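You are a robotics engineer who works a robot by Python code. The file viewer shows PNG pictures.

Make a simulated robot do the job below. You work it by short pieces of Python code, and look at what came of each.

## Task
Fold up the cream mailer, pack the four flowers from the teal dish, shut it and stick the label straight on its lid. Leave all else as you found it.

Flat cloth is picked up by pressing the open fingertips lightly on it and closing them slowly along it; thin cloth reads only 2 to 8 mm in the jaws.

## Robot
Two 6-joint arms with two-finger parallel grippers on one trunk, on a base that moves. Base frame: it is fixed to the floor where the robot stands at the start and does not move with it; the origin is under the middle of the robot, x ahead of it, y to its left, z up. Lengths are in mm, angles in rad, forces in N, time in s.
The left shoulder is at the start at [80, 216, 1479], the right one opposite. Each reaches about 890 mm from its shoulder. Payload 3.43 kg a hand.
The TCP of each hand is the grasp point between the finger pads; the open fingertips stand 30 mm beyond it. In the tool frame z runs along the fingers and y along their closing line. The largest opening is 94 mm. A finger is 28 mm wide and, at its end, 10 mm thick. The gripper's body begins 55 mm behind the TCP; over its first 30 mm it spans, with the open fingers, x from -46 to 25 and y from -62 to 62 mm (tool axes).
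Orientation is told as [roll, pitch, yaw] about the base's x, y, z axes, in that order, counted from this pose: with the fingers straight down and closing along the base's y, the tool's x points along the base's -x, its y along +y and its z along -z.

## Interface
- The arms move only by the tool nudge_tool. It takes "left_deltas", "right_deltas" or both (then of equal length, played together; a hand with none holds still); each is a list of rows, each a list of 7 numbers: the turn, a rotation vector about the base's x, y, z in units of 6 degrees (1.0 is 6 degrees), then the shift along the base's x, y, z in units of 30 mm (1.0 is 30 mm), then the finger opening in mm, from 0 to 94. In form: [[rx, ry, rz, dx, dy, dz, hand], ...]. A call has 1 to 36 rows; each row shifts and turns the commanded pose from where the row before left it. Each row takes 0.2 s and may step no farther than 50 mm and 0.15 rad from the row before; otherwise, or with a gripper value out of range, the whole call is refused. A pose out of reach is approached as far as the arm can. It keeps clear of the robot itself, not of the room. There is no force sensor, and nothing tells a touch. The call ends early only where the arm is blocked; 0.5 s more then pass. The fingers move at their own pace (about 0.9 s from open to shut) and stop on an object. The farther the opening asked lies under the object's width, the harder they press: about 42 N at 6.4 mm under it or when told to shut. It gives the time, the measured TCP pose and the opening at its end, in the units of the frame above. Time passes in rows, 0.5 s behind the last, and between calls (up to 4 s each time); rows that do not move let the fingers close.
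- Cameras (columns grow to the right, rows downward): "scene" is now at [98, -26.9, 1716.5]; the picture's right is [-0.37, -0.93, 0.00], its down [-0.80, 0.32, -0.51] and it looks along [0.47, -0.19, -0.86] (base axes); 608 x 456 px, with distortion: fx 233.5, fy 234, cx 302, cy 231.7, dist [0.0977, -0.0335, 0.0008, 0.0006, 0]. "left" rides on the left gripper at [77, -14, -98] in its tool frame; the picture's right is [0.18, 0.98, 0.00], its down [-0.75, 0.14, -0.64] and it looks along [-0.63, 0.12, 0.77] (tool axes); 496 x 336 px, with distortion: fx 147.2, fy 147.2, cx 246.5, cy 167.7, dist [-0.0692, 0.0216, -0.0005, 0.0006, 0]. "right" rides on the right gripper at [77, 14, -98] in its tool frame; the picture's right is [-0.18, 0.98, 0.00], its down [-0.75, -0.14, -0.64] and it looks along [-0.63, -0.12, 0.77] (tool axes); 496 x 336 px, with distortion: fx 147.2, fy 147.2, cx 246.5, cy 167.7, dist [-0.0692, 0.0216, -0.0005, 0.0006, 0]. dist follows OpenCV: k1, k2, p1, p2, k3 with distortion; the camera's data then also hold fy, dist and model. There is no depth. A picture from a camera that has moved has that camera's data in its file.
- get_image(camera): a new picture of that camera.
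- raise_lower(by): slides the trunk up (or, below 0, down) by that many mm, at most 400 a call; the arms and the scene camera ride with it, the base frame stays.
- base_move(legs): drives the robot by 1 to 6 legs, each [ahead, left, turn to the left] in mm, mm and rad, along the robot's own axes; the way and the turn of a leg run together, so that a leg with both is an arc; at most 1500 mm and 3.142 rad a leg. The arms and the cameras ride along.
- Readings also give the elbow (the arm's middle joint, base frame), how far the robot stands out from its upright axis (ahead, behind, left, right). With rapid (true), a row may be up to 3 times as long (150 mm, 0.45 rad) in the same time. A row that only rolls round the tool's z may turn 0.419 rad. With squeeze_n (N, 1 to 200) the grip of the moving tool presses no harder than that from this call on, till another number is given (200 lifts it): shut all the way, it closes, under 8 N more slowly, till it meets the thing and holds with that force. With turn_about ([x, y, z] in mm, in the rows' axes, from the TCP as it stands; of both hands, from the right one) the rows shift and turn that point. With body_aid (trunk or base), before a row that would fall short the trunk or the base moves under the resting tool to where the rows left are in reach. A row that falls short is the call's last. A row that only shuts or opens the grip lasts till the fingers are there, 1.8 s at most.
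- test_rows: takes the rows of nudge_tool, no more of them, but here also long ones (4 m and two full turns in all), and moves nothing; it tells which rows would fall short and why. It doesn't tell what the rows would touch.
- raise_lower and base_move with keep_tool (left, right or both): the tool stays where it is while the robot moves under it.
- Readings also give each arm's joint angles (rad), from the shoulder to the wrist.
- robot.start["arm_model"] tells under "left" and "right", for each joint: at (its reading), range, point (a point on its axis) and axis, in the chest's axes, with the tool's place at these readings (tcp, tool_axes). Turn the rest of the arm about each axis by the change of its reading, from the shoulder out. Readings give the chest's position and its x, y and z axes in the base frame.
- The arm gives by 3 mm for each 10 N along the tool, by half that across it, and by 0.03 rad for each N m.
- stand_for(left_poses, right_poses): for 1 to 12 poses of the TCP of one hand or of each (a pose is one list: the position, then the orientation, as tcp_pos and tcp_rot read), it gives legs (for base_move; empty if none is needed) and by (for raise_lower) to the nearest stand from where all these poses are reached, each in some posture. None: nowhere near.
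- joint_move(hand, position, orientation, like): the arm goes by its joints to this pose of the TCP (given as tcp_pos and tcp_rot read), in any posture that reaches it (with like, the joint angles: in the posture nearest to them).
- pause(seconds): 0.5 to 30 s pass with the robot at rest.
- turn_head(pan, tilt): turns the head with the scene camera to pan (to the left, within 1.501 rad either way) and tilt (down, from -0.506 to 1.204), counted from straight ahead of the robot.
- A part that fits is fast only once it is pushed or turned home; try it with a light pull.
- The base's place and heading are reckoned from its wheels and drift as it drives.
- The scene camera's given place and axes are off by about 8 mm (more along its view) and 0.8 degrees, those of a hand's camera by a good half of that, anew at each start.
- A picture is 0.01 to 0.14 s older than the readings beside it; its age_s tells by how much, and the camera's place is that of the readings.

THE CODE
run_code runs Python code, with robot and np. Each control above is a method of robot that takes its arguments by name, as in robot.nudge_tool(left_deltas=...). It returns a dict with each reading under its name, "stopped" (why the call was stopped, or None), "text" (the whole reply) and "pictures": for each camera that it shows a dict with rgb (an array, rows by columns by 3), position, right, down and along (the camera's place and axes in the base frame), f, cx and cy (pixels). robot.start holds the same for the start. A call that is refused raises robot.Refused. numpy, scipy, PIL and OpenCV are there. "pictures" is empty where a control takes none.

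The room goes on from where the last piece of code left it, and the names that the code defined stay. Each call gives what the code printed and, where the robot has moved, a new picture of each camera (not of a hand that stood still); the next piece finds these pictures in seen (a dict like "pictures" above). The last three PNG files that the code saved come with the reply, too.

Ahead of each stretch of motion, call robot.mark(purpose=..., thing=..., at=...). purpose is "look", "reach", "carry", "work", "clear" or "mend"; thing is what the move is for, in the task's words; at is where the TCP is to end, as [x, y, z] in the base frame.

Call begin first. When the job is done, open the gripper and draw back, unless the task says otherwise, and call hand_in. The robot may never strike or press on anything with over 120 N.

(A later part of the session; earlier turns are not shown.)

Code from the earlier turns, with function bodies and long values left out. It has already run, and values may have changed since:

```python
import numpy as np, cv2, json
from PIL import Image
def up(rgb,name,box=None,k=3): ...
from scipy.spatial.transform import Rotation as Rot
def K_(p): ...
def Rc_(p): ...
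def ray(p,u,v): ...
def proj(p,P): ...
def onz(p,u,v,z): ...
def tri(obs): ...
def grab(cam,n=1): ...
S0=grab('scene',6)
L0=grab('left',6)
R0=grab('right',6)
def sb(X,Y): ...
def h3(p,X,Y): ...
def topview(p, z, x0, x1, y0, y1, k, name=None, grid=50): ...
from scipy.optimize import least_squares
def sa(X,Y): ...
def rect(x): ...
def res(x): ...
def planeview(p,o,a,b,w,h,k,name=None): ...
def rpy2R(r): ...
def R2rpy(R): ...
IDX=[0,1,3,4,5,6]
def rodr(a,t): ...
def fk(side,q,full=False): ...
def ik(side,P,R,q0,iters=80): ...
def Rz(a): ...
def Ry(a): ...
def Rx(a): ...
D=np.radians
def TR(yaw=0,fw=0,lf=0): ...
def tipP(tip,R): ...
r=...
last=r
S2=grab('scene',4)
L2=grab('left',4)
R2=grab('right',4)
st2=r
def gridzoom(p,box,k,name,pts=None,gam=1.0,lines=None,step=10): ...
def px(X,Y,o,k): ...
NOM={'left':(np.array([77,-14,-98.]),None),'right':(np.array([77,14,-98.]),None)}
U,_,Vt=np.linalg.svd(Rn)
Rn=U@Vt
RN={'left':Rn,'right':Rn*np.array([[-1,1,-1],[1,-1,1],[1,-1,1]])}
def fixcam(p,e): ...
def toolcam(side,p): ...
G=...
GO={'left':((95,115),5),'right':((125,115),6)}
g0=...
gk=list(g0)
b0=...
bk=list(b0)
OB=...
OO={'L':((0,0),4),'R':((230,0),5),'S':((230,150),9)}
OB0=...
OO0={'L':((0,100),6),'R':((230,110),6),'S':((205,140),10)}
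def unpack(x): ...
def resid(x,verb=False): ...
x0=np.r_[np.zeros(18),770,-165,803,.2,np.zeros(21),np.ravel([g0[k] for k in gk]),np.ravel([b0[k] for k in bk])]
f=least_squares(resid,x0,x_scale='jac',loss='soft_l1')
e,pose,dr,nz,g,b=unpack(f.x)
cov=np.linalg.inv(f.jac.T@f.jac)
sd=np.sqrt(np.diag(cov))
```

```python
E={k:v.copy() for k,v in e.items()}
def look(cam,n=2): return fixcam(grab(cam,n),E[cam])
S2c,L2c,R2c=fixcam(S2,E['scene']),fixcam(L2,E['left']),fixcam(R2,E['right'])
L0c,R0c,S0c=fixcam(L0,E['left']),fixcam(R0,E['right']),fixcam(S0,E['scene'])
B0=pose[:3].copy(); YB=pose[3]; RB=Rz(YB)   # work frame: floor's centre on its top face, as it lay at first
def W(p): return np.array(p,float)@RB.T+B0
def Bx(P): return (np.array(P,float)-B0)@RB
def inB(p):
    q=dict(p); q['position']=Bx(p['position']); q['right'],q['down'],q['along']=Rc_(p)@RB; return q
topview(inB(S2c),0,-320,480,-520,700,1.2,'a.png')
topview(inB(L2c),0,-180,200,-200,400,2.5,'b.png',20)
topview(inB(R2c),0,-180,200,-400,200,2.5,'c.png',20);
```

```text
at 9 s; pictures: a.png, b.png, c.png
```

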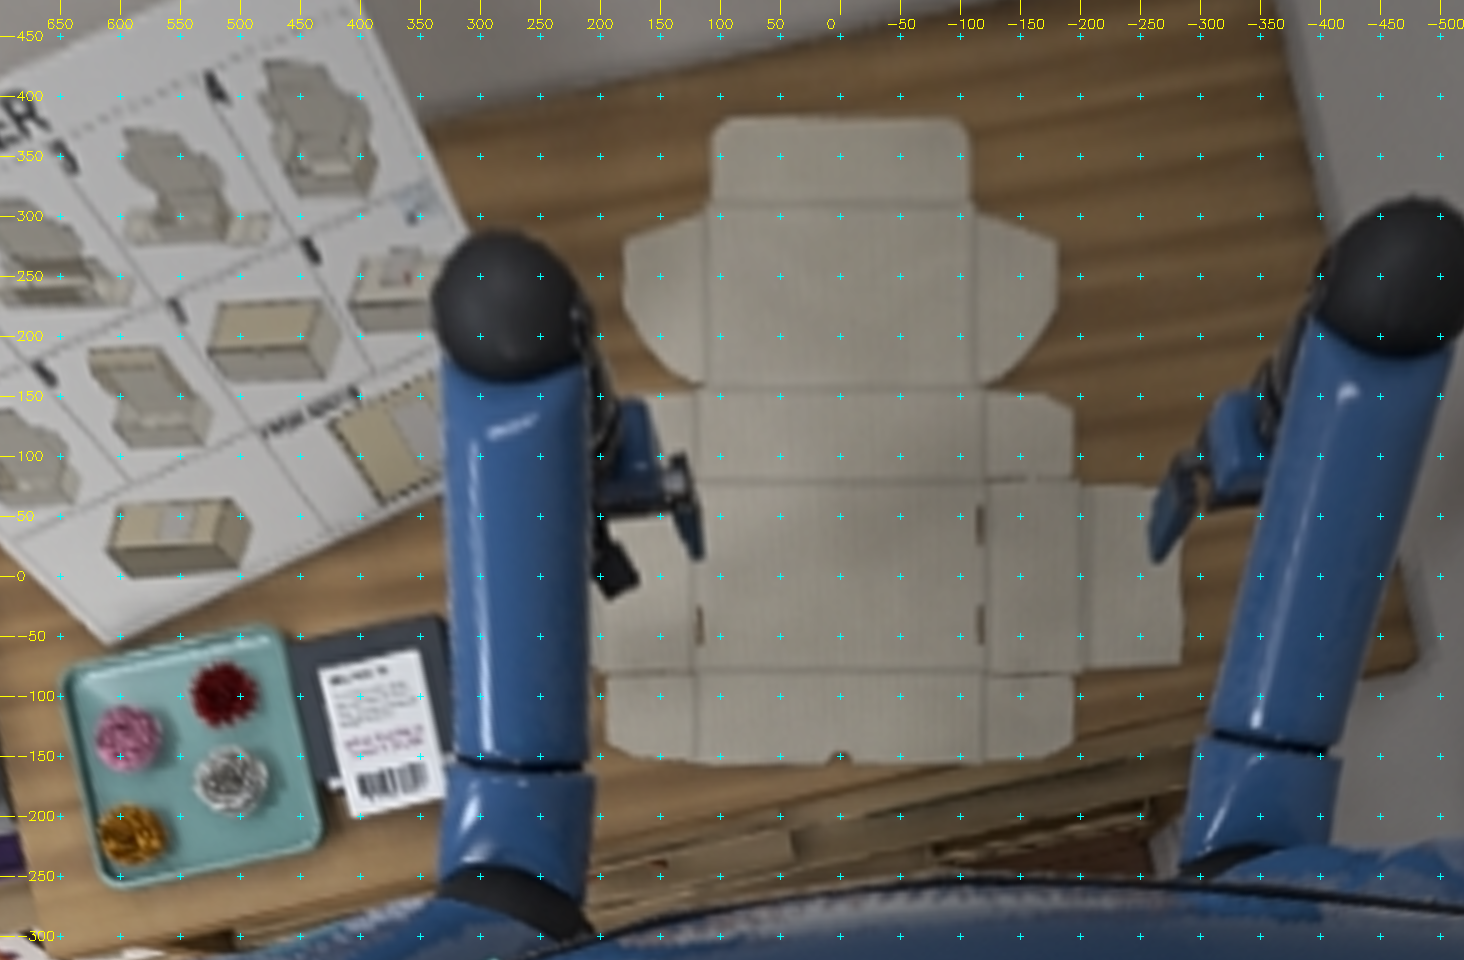

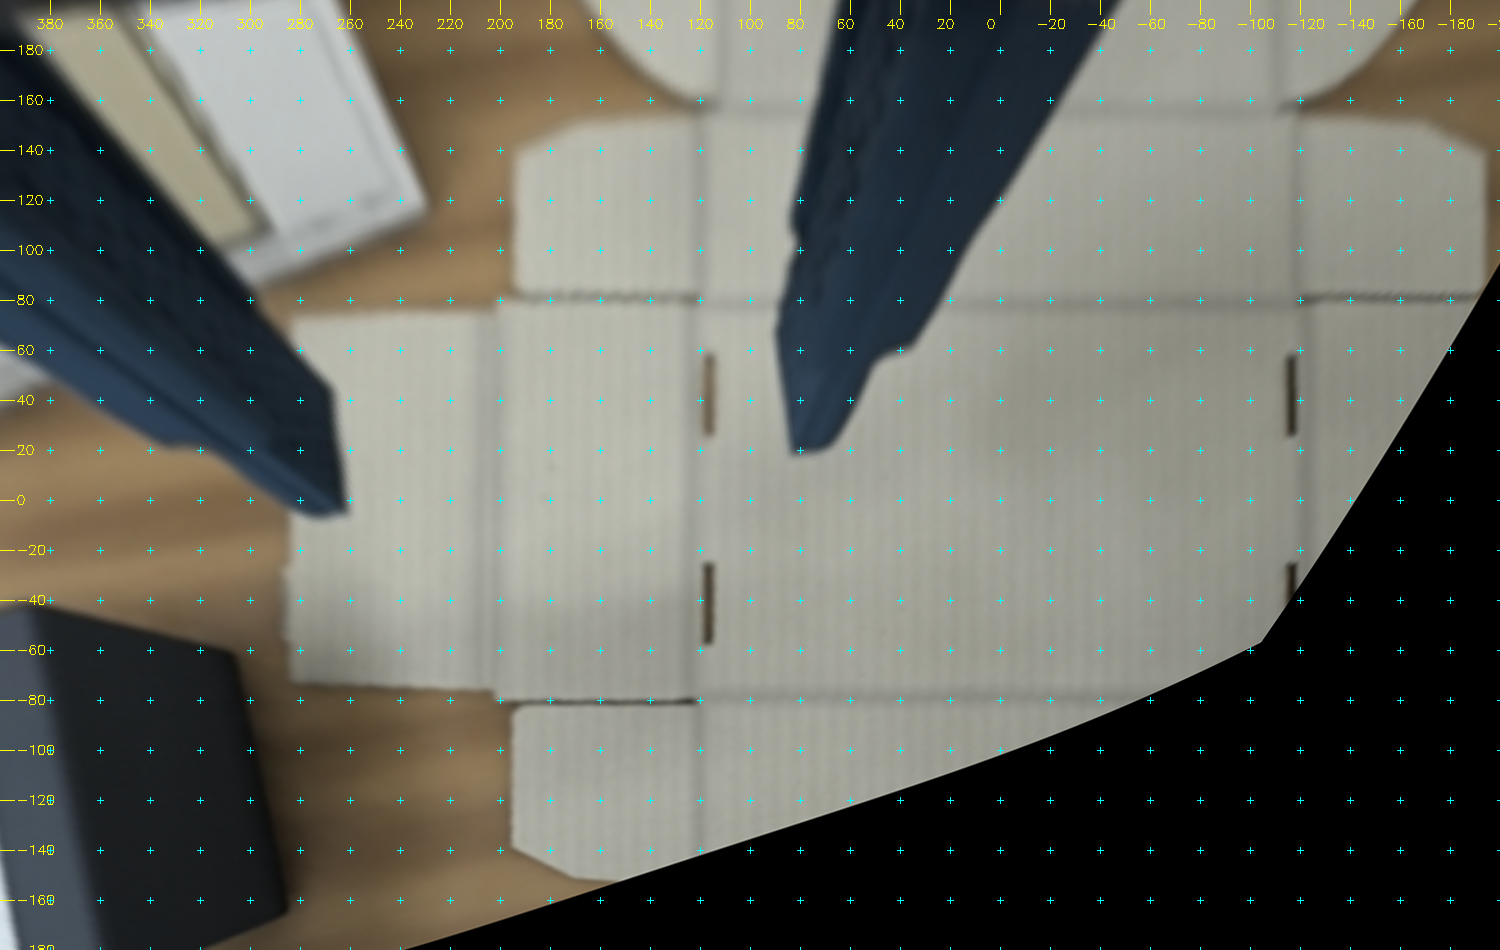

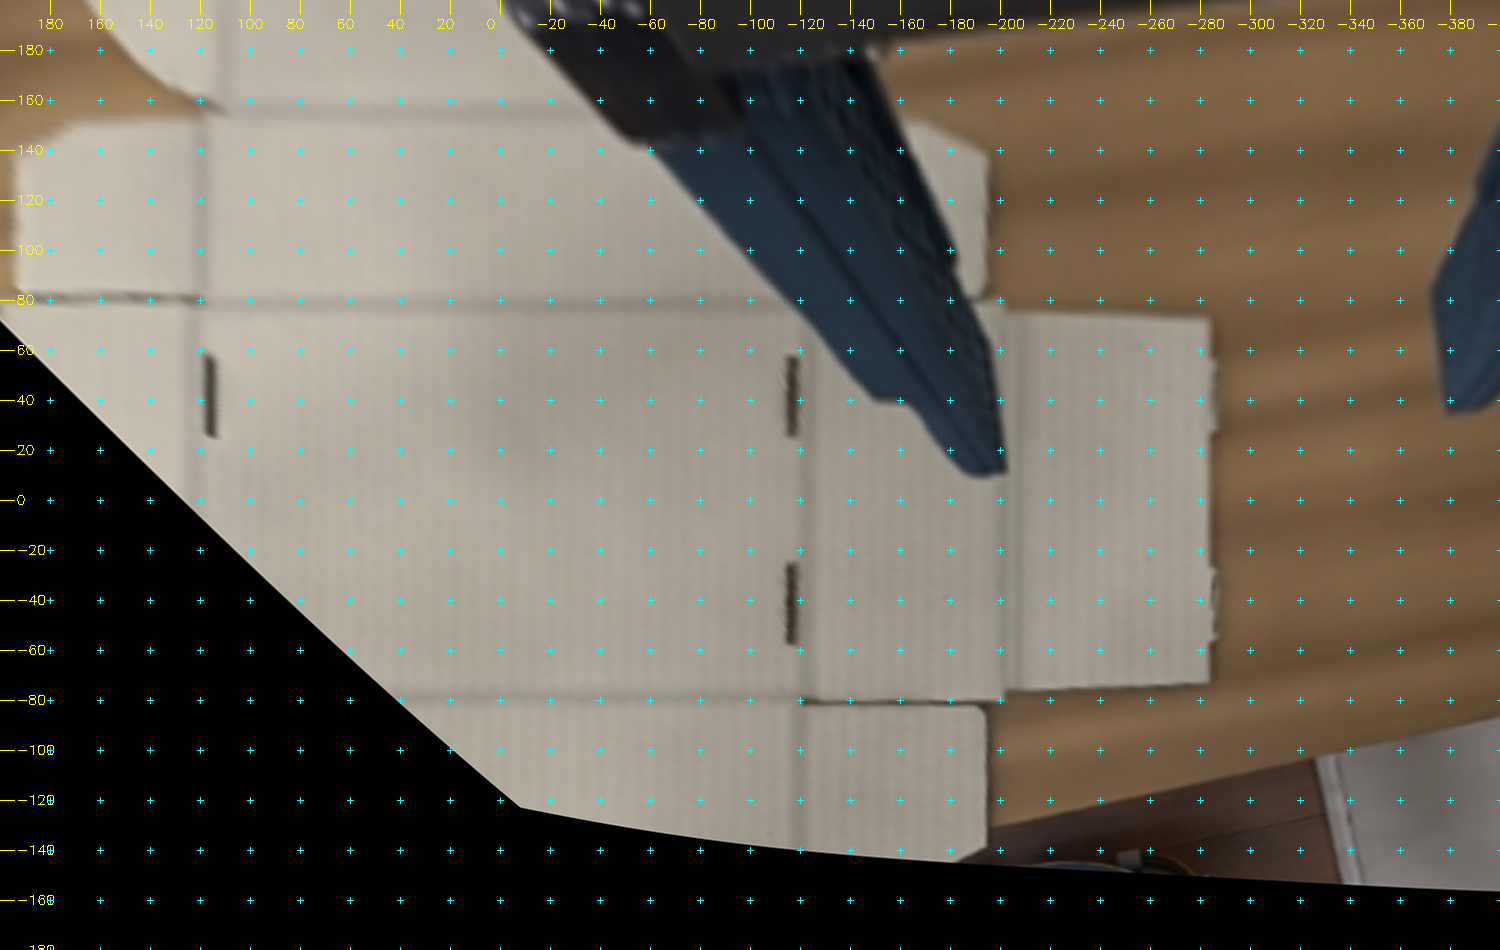

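```python
from scipy.spatial.transform import Slerp
def T4(R=np.eye(3),t=(0,0,0)):
    M=np.eye(4); M[:3,:3]=R; M[:3,3]=t; return M
def hinge(p,a,ang):
    R=rodr(np.array(a,float),D(ang)); p=np.array(p,float); return T4(R,p-R@p)
def sym(poly,su,sv): return np.array([[su*a,sv*b,0] for a,b in poly],float)
ear=[(82,120),(82,191),(85,194.5),(138.5,194.5),(151.4,170.3),(153.5,120)]
wing=[(159,111),(162,126),(172,143),(192,161),(222,180),(278,180),(301,111)]
PAN={'floor':(None,None,None,sym([(-78.5,-122.5),(78.5,-122.5),(78.5,122.5),(-78.5,122.5)],1,1)),
 'FW':('floor',(-78.5,0,0),(0,1,0),sym([(78.5,-120),(155.5,-120),(155.5,120),(78.5,120)],-1,1)),
 'BW':('floor',(78.5,0,0),(0,-1,0),sym([(78.5,-120),(156.5,-120),(156.5,120),(78.5,120)],1,1)),
 'lid':('BW',(156.5,0,0),(0,-1,0),sym([(156.5,-111),(310,-111),(310,111),(156.5,111)],1,1)),
 'tuck':('lid',(310,0,0),(0,-1,0),sym([(310,-109),(365,-107),(376,-102),(381,-90),(381,90),(376,102),(365,107),(310,109)],1,1))}
for n_,sv in(('L',1),('R',-1)):
    PAN['FE'+n_]=('FW',(0,sv*120,0),(sv,0,0),sym(ear,-1,sv)); PAN['BE'+n_]=('BW',(0,sv*120,0),(sv,0,0),sym(ear,1,sv))
    PAN['W'+n_]=('lid',(0,sv*111,0),(sv,0,0),sym(wing,1,sv))
    PAN['O'+n_]=('floor',(0,sv*122.5,0),(sv,0,0),sym([(-80,122.5),(-80,201.5),(80,201.5),(80,122.5)],1,sv))
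    PAN['S'+n_]=('O'+n_,(0,sv*201.5,0),(sv,0,0),sym([(-76,201.5),(-76,208),(76,208),(76,201.5)],1,sv))
    PAN['I'+n_]=('S'+n_,(0,sv*208,0),(sv,0,0),sym([(-76,208),(-72.6,283.5),(72.6,283.5),(76,208)],1,sv))
ANG={k:0. for k in PAN}; POSE=np.zeros(4)  # u,v,w,yaw(deg) of the box in the work frame
def boxT(ang=None,pose=None):
    a=dict(ANG); a.update(ang or {}); pose=POSE if pose is None else pose
    T={'floor':T4(Rz(D(pose[3])),pose[:3])}
    for k,(par,p,ax,_) in PAN.items():
        if par: T[k]=T[par]@hinge(p,ax,a[k])
    return T
def app(T,P): return np.array(P,float)@T[:3,:3].T+T[:3,3]
def dense(poly,close=True,n=6):
    P=np.vstack([poly,poly[:1]]) if close else np.array(poly)
    return np.vstack([np.linspace(a,b,n,endpoint=False) for a,b in zip(P[:-1],P[1:])]+[P[-1:]])
def boxlines(p,ang=None,pose=None,only=None):
    T=boxT(ang,pose); q=inB(p)
    return [(proj(q,app(T[k],dense(PAN[k][3]))),(255,0,0)) for k in PAN if only is None or k in only]
def handboxes(side,o):
    s=-14 if side=='left' else 14; bx=[]
    for sg in(-1,1):
        bx+=[((-14,14),sorted((sg*o/2,sg*(o/2+10))),(0,30)),((-14,14),sorted((sg*o/2,sg*(o/2+15))),(-55,0))]
    bx+=[((-46,25),(-62,62),(-85,-55)),((-46,35),(-62,62),(-135,-85)),((-42,42),(-42,42),(-245,-135)),((35,100),(s-20,s+20),(-130,-85))]
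    return bx
def handpts(side,P,R,o,step=7):
    out=[]
    for b in handboxes(side,o):
        g=[np.linspace(lo,hi,max(2,int((hi-lo)/step)+1)) for lo,hi in b]
        X=np.stack(np.meshgrid(*g),-1).reshape(-1,3)
        m=np.zeros(len(X),bool)
        for i in range(3): m|=(X[:,i]==g[i][0])|(X[:,i]==g[i][-1])
        out.append(X[m]@R.T+P)
    return out
def sdbox(X,b):
    lo=np.array([i[0] for i in b]);hi=np.array([i[1] for i in b]); d=np.maximum(lo-X,X-hi)
    return np.linalg.norm(np.maximum(d,0),axis=1)+np.minimum(d.max(1),0)
from matplotlib.path import Path as MPath
def panpts(k,step=4):
    poly=PAN[k][3]; lo,hi=poly.min(0),poly.max(0)
    X=np.stack(np.meshgrid(np.arange(lo[0],hi[0],step),np.arange(lo[1],hi[1],step),[0.]),-1).reshape(-1,3)
    return np.vstack([X[MPath(poly[:,:2]).contains_points(X[:,:2])],dense(poly,n=25)])
```

```text
Traceback (most recent call last):
  File "code17", line 53, in <module>
    from matplotlib.path import Path as MPath
ModuleNotFoundError: No module named 'matplotlib'
at 9 s; pictures: none, as the robot has not moved
```

```python
def panpts(k,step=4):
    poly=PAN[k][3]; lo,hi=poly.min(0),poly.max(0)
    X=np.stack(np.meshgrid(np.arange(lo[0],hi[0],step),np.arange(lo[1],hi[1],step),[0.]),-1).reshape(-1,3)
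    c=poly[:,:2].astype(np.float32)
    return np.vstack([X[[cv2.pointPolygonTest(c,(float(a),float(b)),False)>=0 for a,b,_ in X]],dense(poly,n=25)])
PP={k:panpts(k) for k in PAN}
# fixed things in the work frame
def quad(a,b,d,step=8):
    a,b,d=map(np.array,(a,b,d)); return (a+np.linspace(0,1,int(np.linalg.norm(b-a)/step)+2)[:,None,None]*(b-a)+np.linspace(0,1,int(np.linalg.norm(d-a)/step)+2)[None,:,None]*(d-a)).reshape(-1,3)
ENV={'sheet':quad((117,229,2),(-55,610,2),(249,289,262)),
     'disp':np.vstack([quad((-62,306,80),(-185,280,80),(-84,408,80)),quad((-62,306,0),(-165,285,0),(-62,306,80))])}
HN=['f-','f-b','f+','f+b','body','blue','wrist','cam']
def clear(side,pose_,ang=None,bp=None,lim=8,other=None):
    P,R,o=pose_; T=boxT(ang,bp); out={}
    items={k:app(T[k],PP[k]) for k in PAN}; items.update(ENV)
    if other is not None: items['OTHER']=np.vstack(handpts('left' if side=='right' else 'right',*other))
    hb=handboxes(side,o)
    for k,X in items.items():
        Xt=(X-P)@R; ds=[sdbox(Xt,b).min() for b in hb]; i=int(np.argmin(ds))
        if ds[i]<(lim if k not in('OTHER','sheet','disp') else 25): out[k]=(HN[i],round(float(ds[i]),1))
    H=handpts(side,P,R,o,20)
    for i,X in enumerate(H):
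        dw=((X-[-75,-485,0])@np.array([-.213,.977,0])).min()
        if dw<25: out['rwall']=(HN[i],round(dw,1))
        if i>3 and X[:,2].min()<12: out['table']=(HN[i],round(X[:,2].min(),1))
    return out
# ---- motion
def meas(r,side): return Bx(r[side+'_tcp_pos']), RB.T@rpy2R(r[side+'_tcp_rot'])
def campose(p,side):
    q=inB(p); R=Rc_(q).T@RN[side]; return q['position']-R@NOM[side][0],R
def fkpose(r,side):
    P,R=fk(side,np.array(r[side+'_joint angles'])); C=np.array(r['chest axes']).T
    return Bx(C@P+r['chest position']),RB.T@C@R
CMD={}
for side,p in(('left',L2),('right',R2)):
    a_,Ra=meas(st2,side); b_,Rb=campose(p,side); c_,Rc=fkpose(st2,side)
    print(side,a_.round(1),b_.round(1),c_.round(1))
    CMD[side]=[(a_+b_+c_)/3,Rot.from_matrix([Ra,Rb,Rc]).mean().as_matrix(),94.]
def rows_for(side,path):
    P,R,_=CMD[side]; rows=[]
    for P2,R2_,o in path:
        rv=RB@Rot.from_matrix(R2_@R.T).as_rotvec(); d=RB@(np.array(P2,float)-P)
        rows.append([float(v) for v in np.r_[rv/D(6),d/30,np.clip(o,0,94)]]); P,R=np.array(P2,float),R2_
    return rows
def mk(left,right):
    n=max(len(left or []),len(right or [])); kw={}; ps={}
    for s_,p in(('left',left),('right',right)):
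        if p: p=list(p)+[p[-1]]*(n-len(p)); ps[s_]=p; kw[s_+'_deltas']=rows_for(s_,p)
    return kw,ps
def test(left=None,right=None):
    kw,ps=mk(left,right)
    for k,v in kw.items():
        v=np.array(v); print(k,len(v),'rows, max step',(np.linalg.norm(v[:,3:6],axis=1).max()*30).round(1),'mm',(np.linalg.norm(v[:,:3],axis=1).max()*D(6)).round(3),'rad')
    print(robot.test_rows(**kw)['text'])
LOG=[]
def report(r,sides=('left','right')):
    for s_ in sides:
        P,R=meas(r,s_); Pf,_=fkpose(r,s_); Pc,Rc,o=CMD[s_]
        print(f"{s_}: cmd {Pc.round(1)} meas-cmd {(P-Pc).round(1)} fk-cmd {(Pf-Pc).round(1)} rot {np.degrees(Rot.from_matrix(R@Rc.T).as_rotvec()).round(1)} open {r[s_+'_opening']} (cmd {o:.0f}) q {np.array(r[s_+'_joint angles'])[IDX].round(2)}")
    print('t',r['t'],'stopped',r['stopped'],'chest',r['chest position'])
def go(left=None,right=None,**kw2):
    global last
    kw,ps=mk(left,right); r=robot.nudge_tool(**kw,**kw2); last=r
    for s_,p in ps.items(): CMD[s_]=[np.array(p[-1][0],float),p[-1][1],float(p[-1][2])]
    LOG.append((dict(CMD),{k:v for k,v in r.items() if k!='pictures'})); report(r)
    if r['stopped']: print(r['text'])
    return r
def ease(t): return t*t*(3-2*t)
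def slerp(Ra,Rb,t): return Rot.from_rotvec(Rot.from_matrix(Rb@Ra.T).as_rotvec()*t).as_matrix()@Ra
def bez(C,t):
    C=[np.array(c,float) for c in C]
    while len(C)>1: C=[a*(1-t)+b*t for a,b in zip(C[:-1],C[1:])]
    return C[0]
def soft(t): # gentle ramps, even speed between
    a=.25; v=1/(1-a)
    return v*t*t/(2*a) if t<a else (1-v*(1-t)**2/(2*a) if t>1-a else v*(t-a/2))
def curve(A,B,via=(),n=None,rot=(0,1),opn=(0,1),vmax=38,wmax=.135,prof=soft):
    def make(n):
        out=[]
        for i in range(1,n+1):
            t=prof(i/n); tr=np.clip((t-rot[0])/(rot[1]-rot[0]),0,1); to=np.clip((t-opn[0])/(opn[1]-opn[0]),0,1)
            out.append((bez([A[0],*via,B[0]],t),slerp(A[1],B[1],tr),A[2]+(B[2]-A[2])*to))
        return out
    if n: return make(n)
    for n in range(2,73):
        p=make(n); q=[A]+p
        if max(np.linalg.norm(a[0]-b[0]) for a,b in zip(q,q[1:]))<=vmax and max(Rot.from_matrix(a[1]@b[1].T).magnitude() for a,b in zip(q,q[1:]))<=wmax: return p
    return p
def at(pt,R,o,tool=(0,0,30)): return (np.array(pt,float)-R@np.array(tool,float),R,o)
def mark(purpose,thing,pose_): robot.mark(purpose=purpose,thing=thing,at=[float(v) for v in W(pose_[0]).round(0)])
# holder and first pusher pose
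Hh=at((5,30,0),TR(0),94)
Rp=TR(90,7,0); print(Rp.round(2))
sg=-np.sign(Rp[0,1])  # which finger is on the robot's side
Pp=at((-160,-118,-7),Rp,94,(0,sg*47,30))
print(sg,Pp[0],clear('right',Pp,other=Hh),clear('left',Hh))
up_=lambda p,d:(p[0]+np.array(d,float),p[1],p[2])
pl=curve(CMD['left'],up_(Hh,(0,0,10)),via=[Hh[0]+[0,0,90]],n=18)
pr=curve(CMD['right'],up_(Pp,(0,0,25)),via=[Pp[0]+[0,0,100]],n=18)
test(pl,pr)
```

```text
left [-30.2 157.4 135. ] [-31.6 155.5 135.1] [-30.8 155.9 133.7]
right [ -22.4 -284.6  144.1] [ -24.3 -282.7  143.9] [ -22.9 -283.4  143.1]
[[-0.   -0.99  0.12]
 [-1.    0.    0.  ]
 [-0.   -0.12 -0.99]]
1.0 [-117.00641118 -118.           28.50424369] {'floor': ('f-', 4.5), 'FW': ('f+', 5.3), 'FER': ('f+', 7.3), 'OR': ('f-', 4.5)} {'floor': ('f-', 0.0)}
left_deltas 18 rows, max step 16.2 mm 0.01 rad
right_deltas 18 rows, max step 23.1 mm 0.107 rad
every row is in reach
at 9 s; pictures: scene
```

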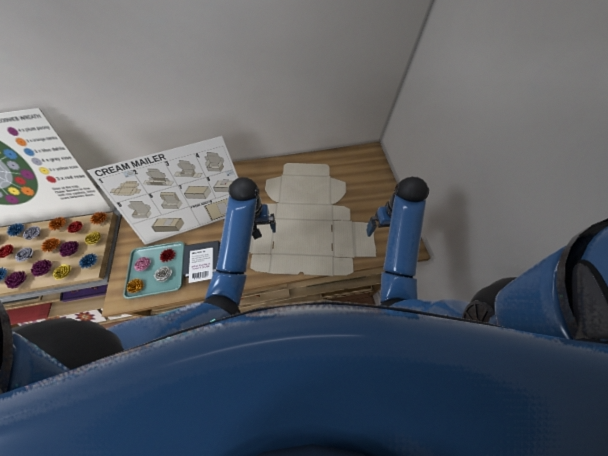

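```python
def fwpt(phi,r=77): return np.array([-78.5-r*np.cos(D(phi)),-112,r*np.sin(D(phi))])
arc=[at(fwpt(a)+[0,0,-7],Rp,88,(0,44,30)) for a in (0,15,30,45,60)]+[at(fwpt(a,55),Rp,50,(0,25,30)) for a in(90,110,125)]
for a,p in zip((0,15,30,45,60,90,110,125),arc): print(a,clear('right',p,{'FW':a},other=Hh),clear('left',Hh,{'FW':a}))
test([Hh]*9,[Pp]+arc)
pl=curve(CMD['left'],up_(Hh,(0,0,-4)),via=[Hh[0]+[0,0,90],Hh[0]+[0,0,10]],n=17)
pr=curve(CMD['right'],up_(Pp,(0,0,22)),via=[Pp[0]+[0,0,100]],n=17)
mark("reach","cream mailer: hold its floor, reach the front wall's edge",pr[-1])
r=go(pl,pr)
```

```text
0 {'floor': ('f-', 3.9), 'FW': ('f+', 0.9), 'FER': ('f+', 2.8), 'OR': ('f-', 3.7)} {'floor': ('f-', 0.0)}
15 {'FW': ('f+', 0.9), 'FER': ('f+', 2.7)} {'floor': ('f-', 0.0)}
30 {'FW': ('f+', 0.9), 'FER': ('f+', 2.5)} {'floor': ('f-', 0.0)}
45 {'FW': ('f+', 0.9), 'FER': ('f+', 2.1)} {'floor': ('f-', 0.0)}
60 {'FW': ('f+', 0.9), 'FER': ('f+', 1.6)} {'floor': ('f-', 0.0)}
90 {'FW': ('f+', 0.1), 'FER': ('f+', 0.0)} {'floor': ('f-', 0.0)}
110 {'FW': ('f+', 0.2), 'FER': ('f+', -0.0)} {'floor': ('f-', 0.0)}
125 {'FW': ('f+', 0.3), 'FER': ('f+', 0.0)} {'floor': ('f-', 0.0)}
left_deltas 9 rows, max step 167.8 mm 0.132 rad
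right_deltas 9 rows, max step 222.4 mm 1.443 rad
every row is in reach
left: cmd [ 5. 30. 26.] meas-cmd [-0.2 -0.6  6. ] fk-cmd [-0.6 -0.8  5.4] rot [-0.1 -0.1  0.7] open 93.9 (cmd 94) q [-0.49  0.35  1.16  0.   -1.52  0.37]
right: cmd [-117.  -118.    50.5] meas-cmd [0.4 0.2 1.1] fk-cmd [ 0.  -0.4  1.4] rot [-0.1 -0.1 -0.1] open 94.1 (cmd 94) q [-0.31 -0.24  1.92 -0.05 -1.57 -1.13]
t 13.4 stopped None chest [278.8, -289.8, 1418.6]
at 13 s; pictures: scene, right, left
```

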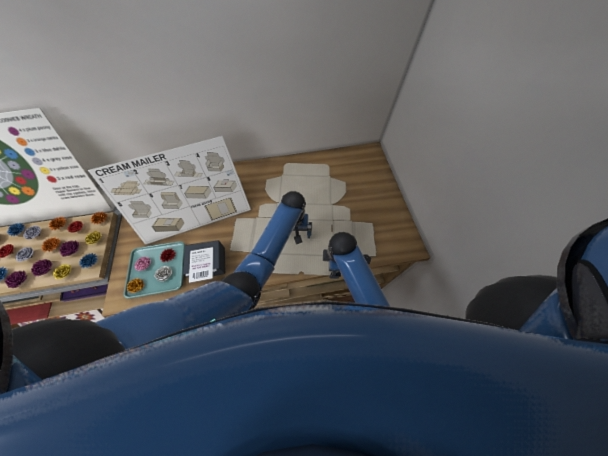

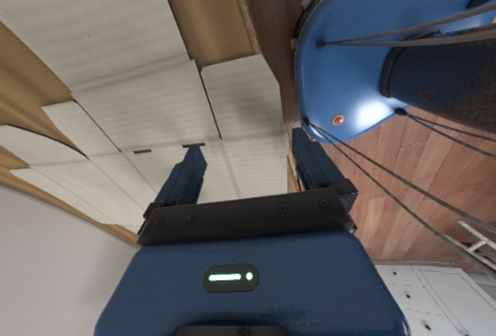

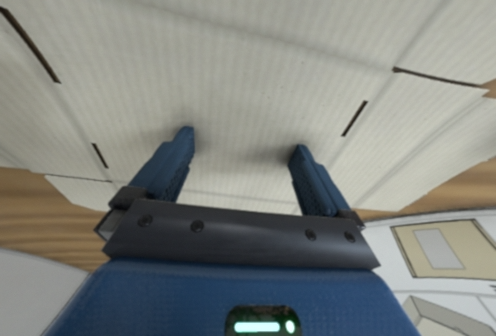

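```python
def tedge(p): return [(proj(inB(p),np.linspace((-131-.215*300,102,-1.5),(-88,-398,-1.5),40)),(0,255,0))]
def show(cam,box=None,k=3,name='a.png',ang=None,pose=None,only=None,p=None,gam=.8,extra=None,over=True):
    p=p or look(cam); PIC[cam]=p
    box=box or ((0,0,496,260) if cam!='scene' else (220,130,400,290))
    gridzoom(p,box,k,name,lines=(boxlines(p,ang,pose,only)+(extra(p) if extra else [])) if over else None,gam=gam); return p
PIC={}
p=show('right',(100,0,380,220),5,'a.png',extra=tedge); print(campose(grab('right'),'right')[0]-CMD['right'][0])
p=show('left',None,3,'b.png'); print(campose(grab('left'),'left')[0]-CMD['left'][0])
```

```text
[-0.55521325  0.21001754  2.00083508]
[-1.40085423  0.01767344  5.1486928 ]
at 13 s; pictures: a.png, b.png
```

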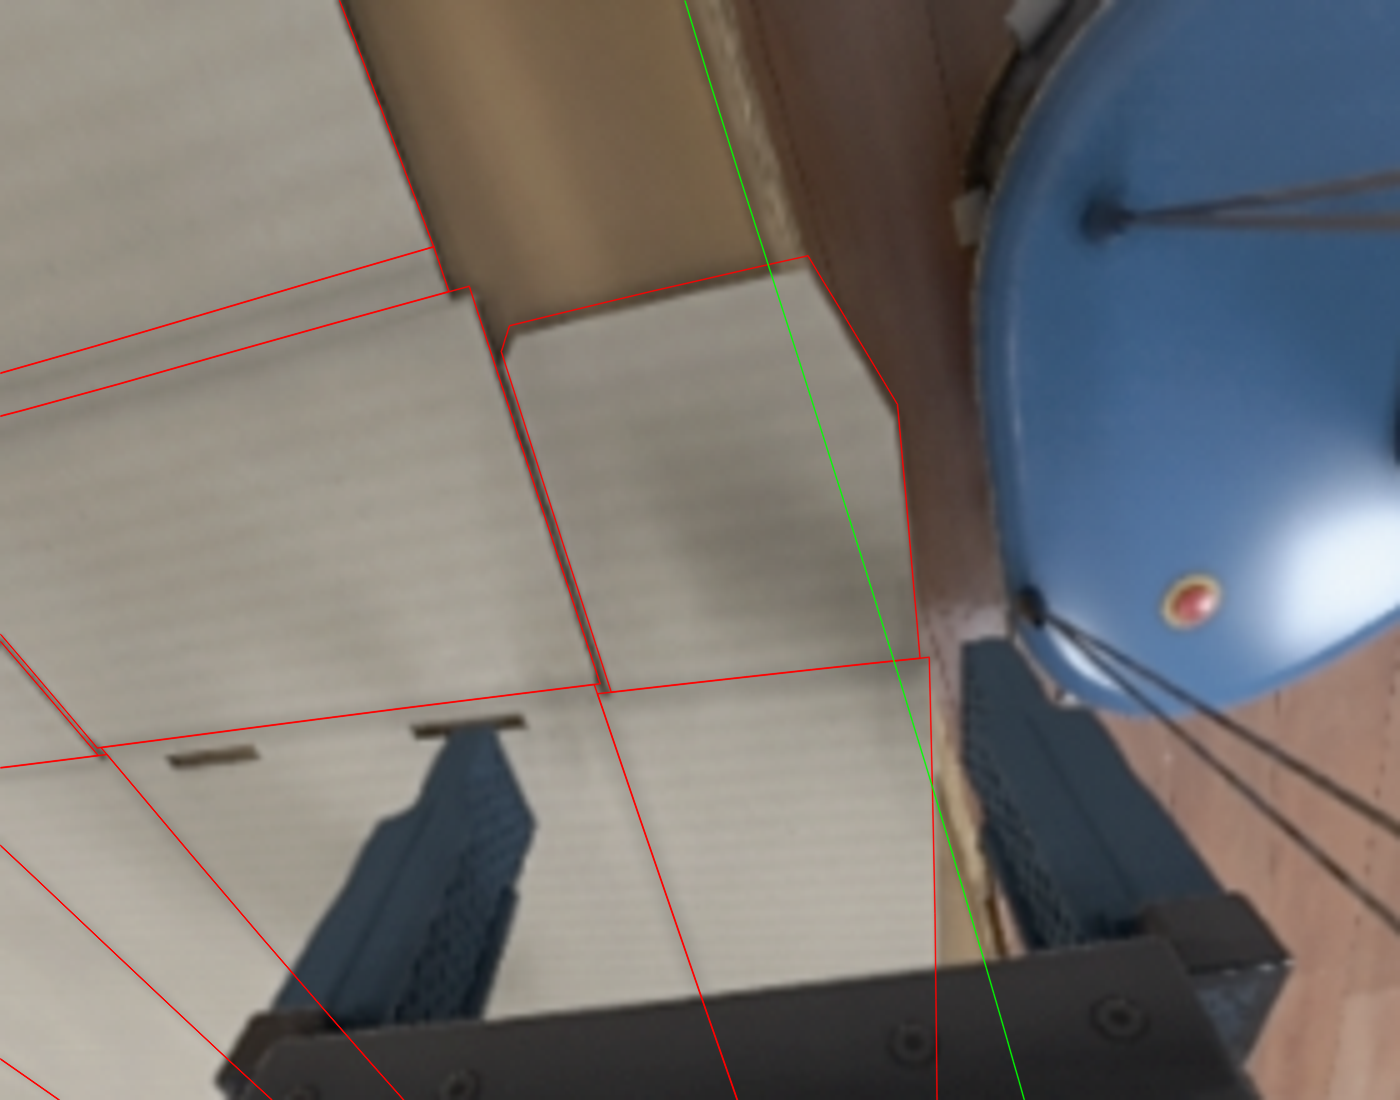

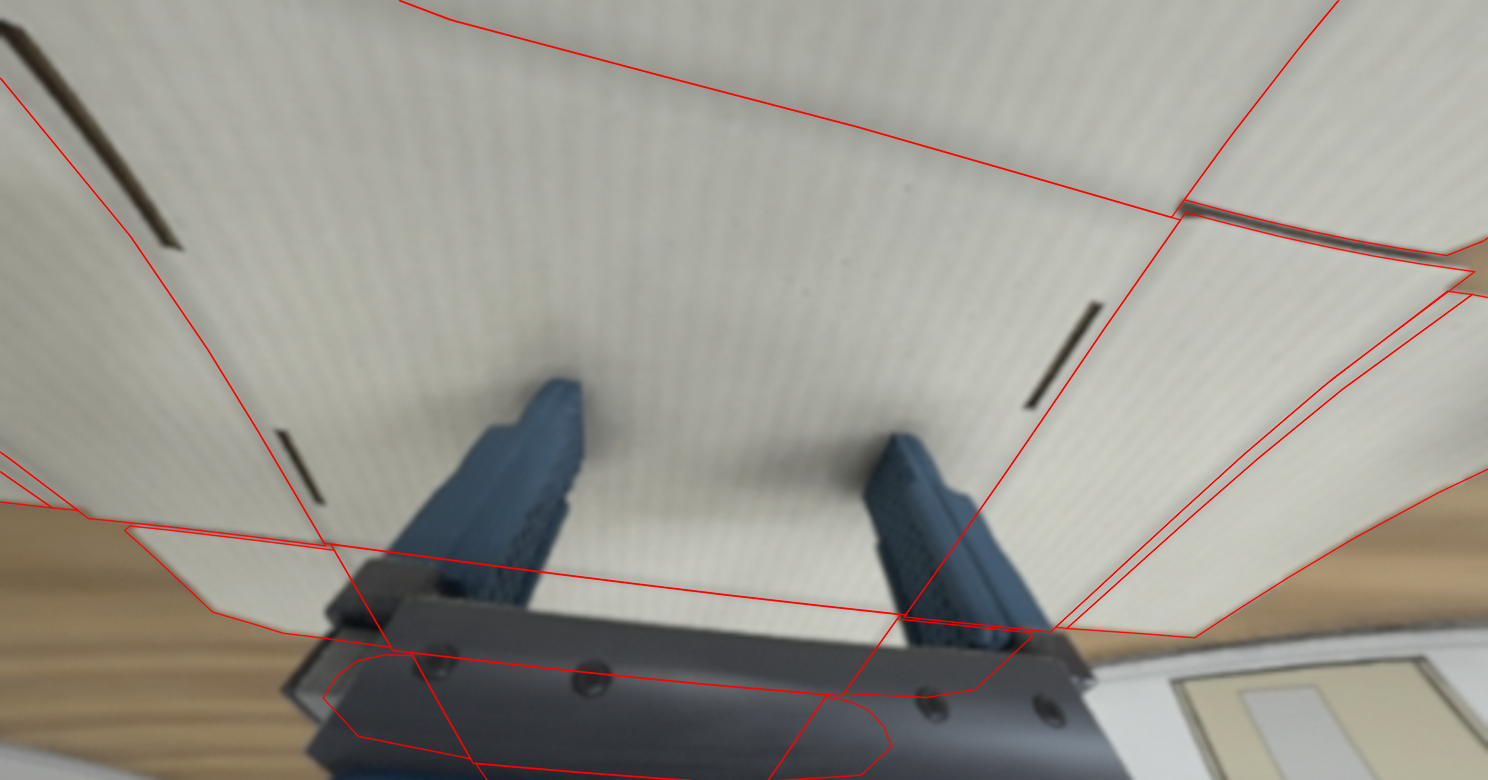

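```python
CMD['right'][0]=CMD['right'][0]+[0,0,1.3]
Pp=at((-159.5,-118,-5),Rp,94,(0,47,30))
mark("reach","front wall of the cream mailer",Pp)
pr=curve(CMD['right'],Pp,n=3)+[(Pp[0],Rp,76)]
r=go(None,pr,squeeze_n=2.5)
p=show('right',(100,0,380,220),5,'a.png',extra=tedge)
```

```text
left: cmd [ 5. 30. 26.] meas-cmd [ 0.2 -0.9  6. ] fk-cmd [ 0.3 -1.2  5.7] rot [-0.1 -0.1  0.7] open 94.0 (cmd 94) q [-0.49  0.36  1.16  0.   -1.51  0.36]
right: cmd [-116.5 -118.    30.5] meas-cmd [-1.4 -1.  -0.6] fk-cmd [-1.8 -1.1 -1.4] rot [-0.3  0.4 -0. ] open 79.7 (cmd 76) q [-0.31 -0.24  1.85 -0.05 -1.51 -1.13]
t 15.6 stopped None chest [278.7, -290.0, 1418.6]
at 16 s; pictures: scene, right, a.png
```

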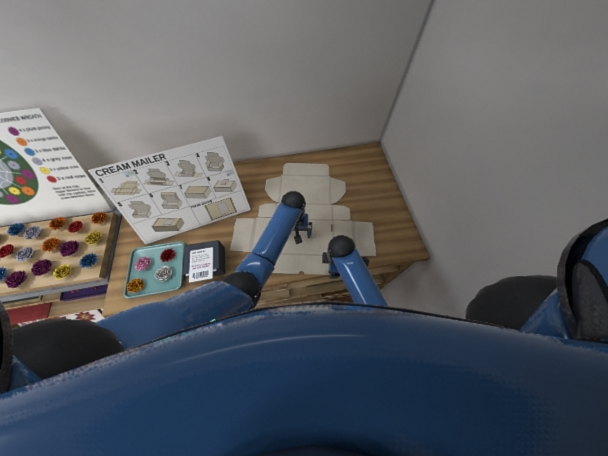

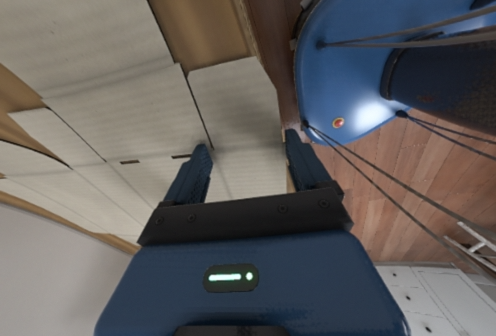

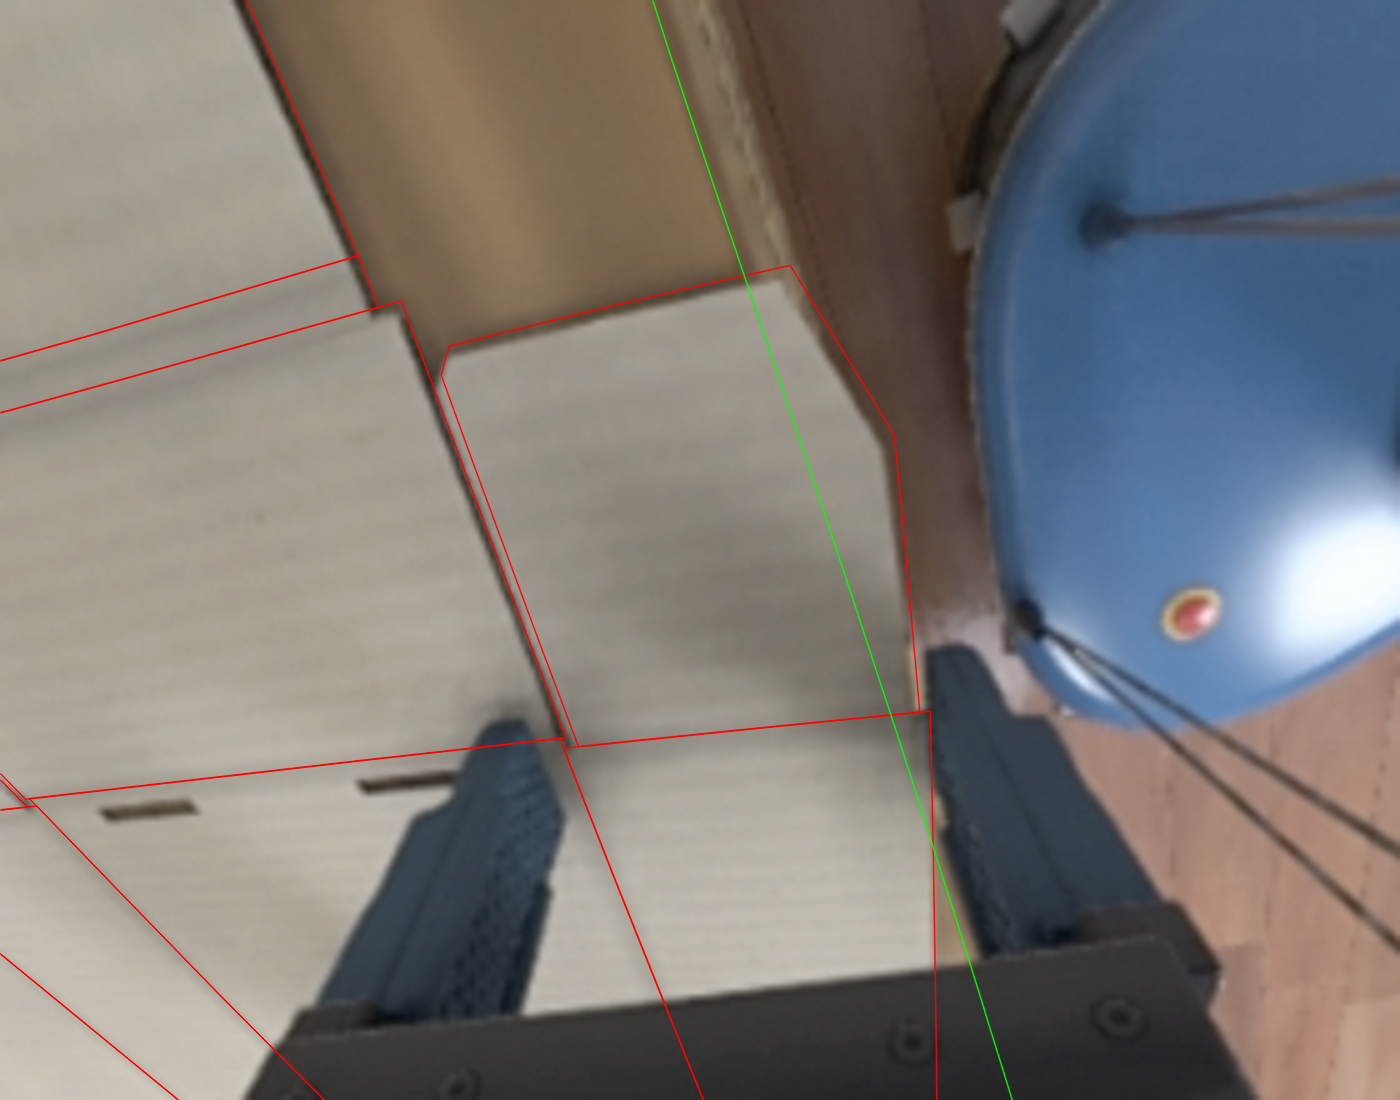

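```python
P0=CMD['right'][0].copy()
pr=[(P0+fwpt(a)-fwpt(0),Rp,74) for a in (2,7,14,22,30,38,45)]
mark("work","fold up the front wall",pr[-1])
r=go(None,pr)
p=show('right',(100,0,380,220),5,'a.png',ang={'FW':45})
```

```text
left: cmd [ 5. 30. 26.] meas-cmd [ 0.9 -1.5  6. ] fk-cmd [ 0.5 -1.1  5.6] rot [ 0.  -0.1  0.5] open 94.0 (cmd 94) q [-0.49  0.36  1.16  0.   -1.51  0.36]
right: cmd [ -94. -118.   85.] meas-cmd [-0.7 -0.1 -0.9] fk-cmd [-0.5 -0.7 -1.1] rot [-0.1 -0.1  0.1] open 72.8 (cmd 74) q [-0.28 -0.18  1.97 -0.05 -1.68 -1.17]
t 17.6 stopped None chest [279.0, -289.9, 1418.6]
at 18 s; pictures: scene, right, a.png
```

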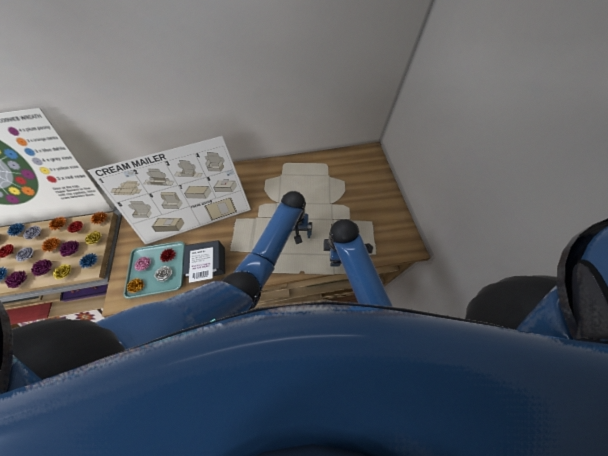

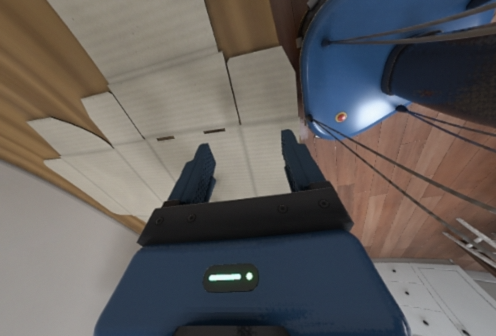

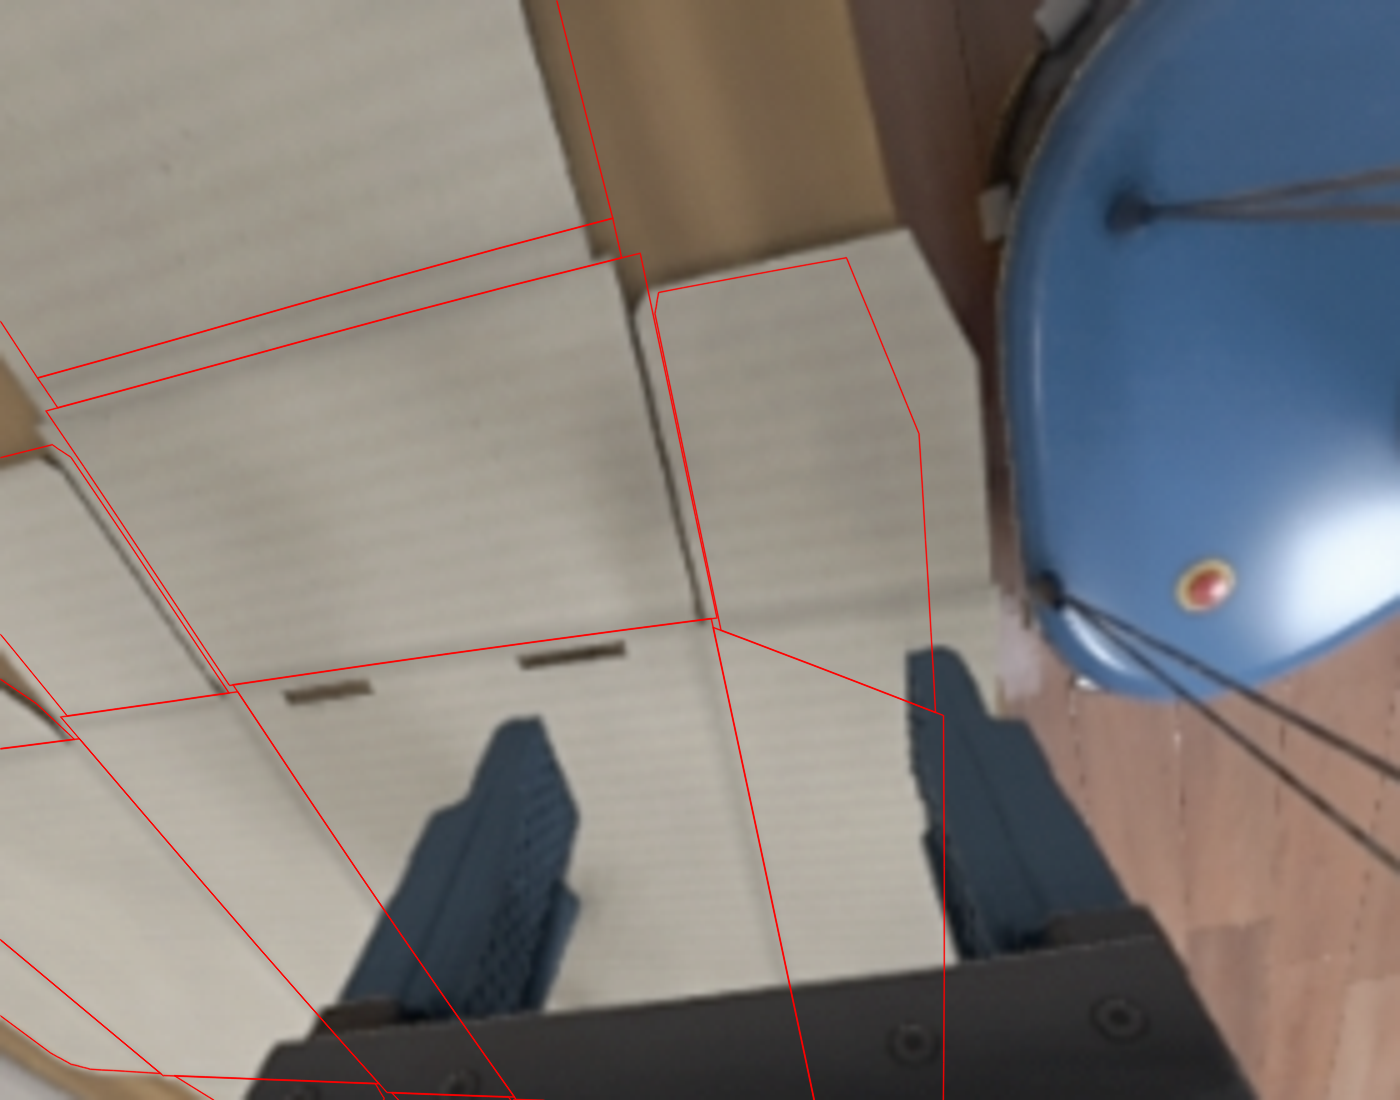

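```python
def fit(obs,free=(),posefree=(0,1,3),commit=True,prior=None):
    # obs: (picture, origin, zoom, [(panel,(u,v),(X,Y)),...])
    global POSE
    def un(x):
        ps=POSE.copy(); ps[list(posefree)]=x[:len(posefree)]; return ps,dict(zip(free,x[len(posefree):]))
    def rs(x):
        ps,a=un(x); T=boxT(a,ps); out=[]
        for p,o,k,L in obs:
            X=np.array([app(T[n],[uv[0],uv[1],0]) for n,uv,_ in L]); out+=list((proj(inB(p),X)-np.array([px(*xy,o,k) for _,_,xy in L])).ravel())
        out+=[(a[k]-(prior or ANG).get(k,ANG[k]))/150 for k in free]
        return np.array(out)
    f=least_squares(rs,np.r_[POSE[list(posefree)],[(prior or ANG).get(k,ANG[k]) for k in free]],loss='soft_l1'); ps,a=un(f.x)
    print('pose',ps.round(1),{k:round(float(v),1) for k,v in a.items()},'res',f.fun.round(1))
    if commit: POSE=ps; ANG.update(a)
    return ps,a
fit([(PIC['right'],(100,0),5,[('floor',(-57.7,-116.6),(625,649)),('floor',(-25.3,-116.6),(519,662)),('floor',(25.3,-116.6),(371,688)),('floor',(57.7,-116.6),(286,698)),('floor',(-80.7,-120.4),(703,622)),('floor',(80.7,-120.4),(224,692)),('OR',(-80,-201.5),(614,256)),('FER',(-138.5,-194.5),(909,229)),('FER',(-151.4,-170.3),(979,360)),('FW',(-155.5,-120),(999,584))])],free=['FW'],posefree=(0,1,2,3),commit=False)
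p=show('left',None,3,'a.png')
p=show('scene',None,7,'b.png')
```

```text
pose [ 3.3  0.4 -0.4  0.6] {'FW': -0.9} res [ 0.2 -0.2  0.3  0.2  0.1 -0.7  0.1 -0.2  0.1  0.4 -0.3  0.7 -0.1 -0.
  0.1 -0.   0.  -0.4 -0.6  0.4 -0. ]
at 18 s; pictures: a.png, b.png
```

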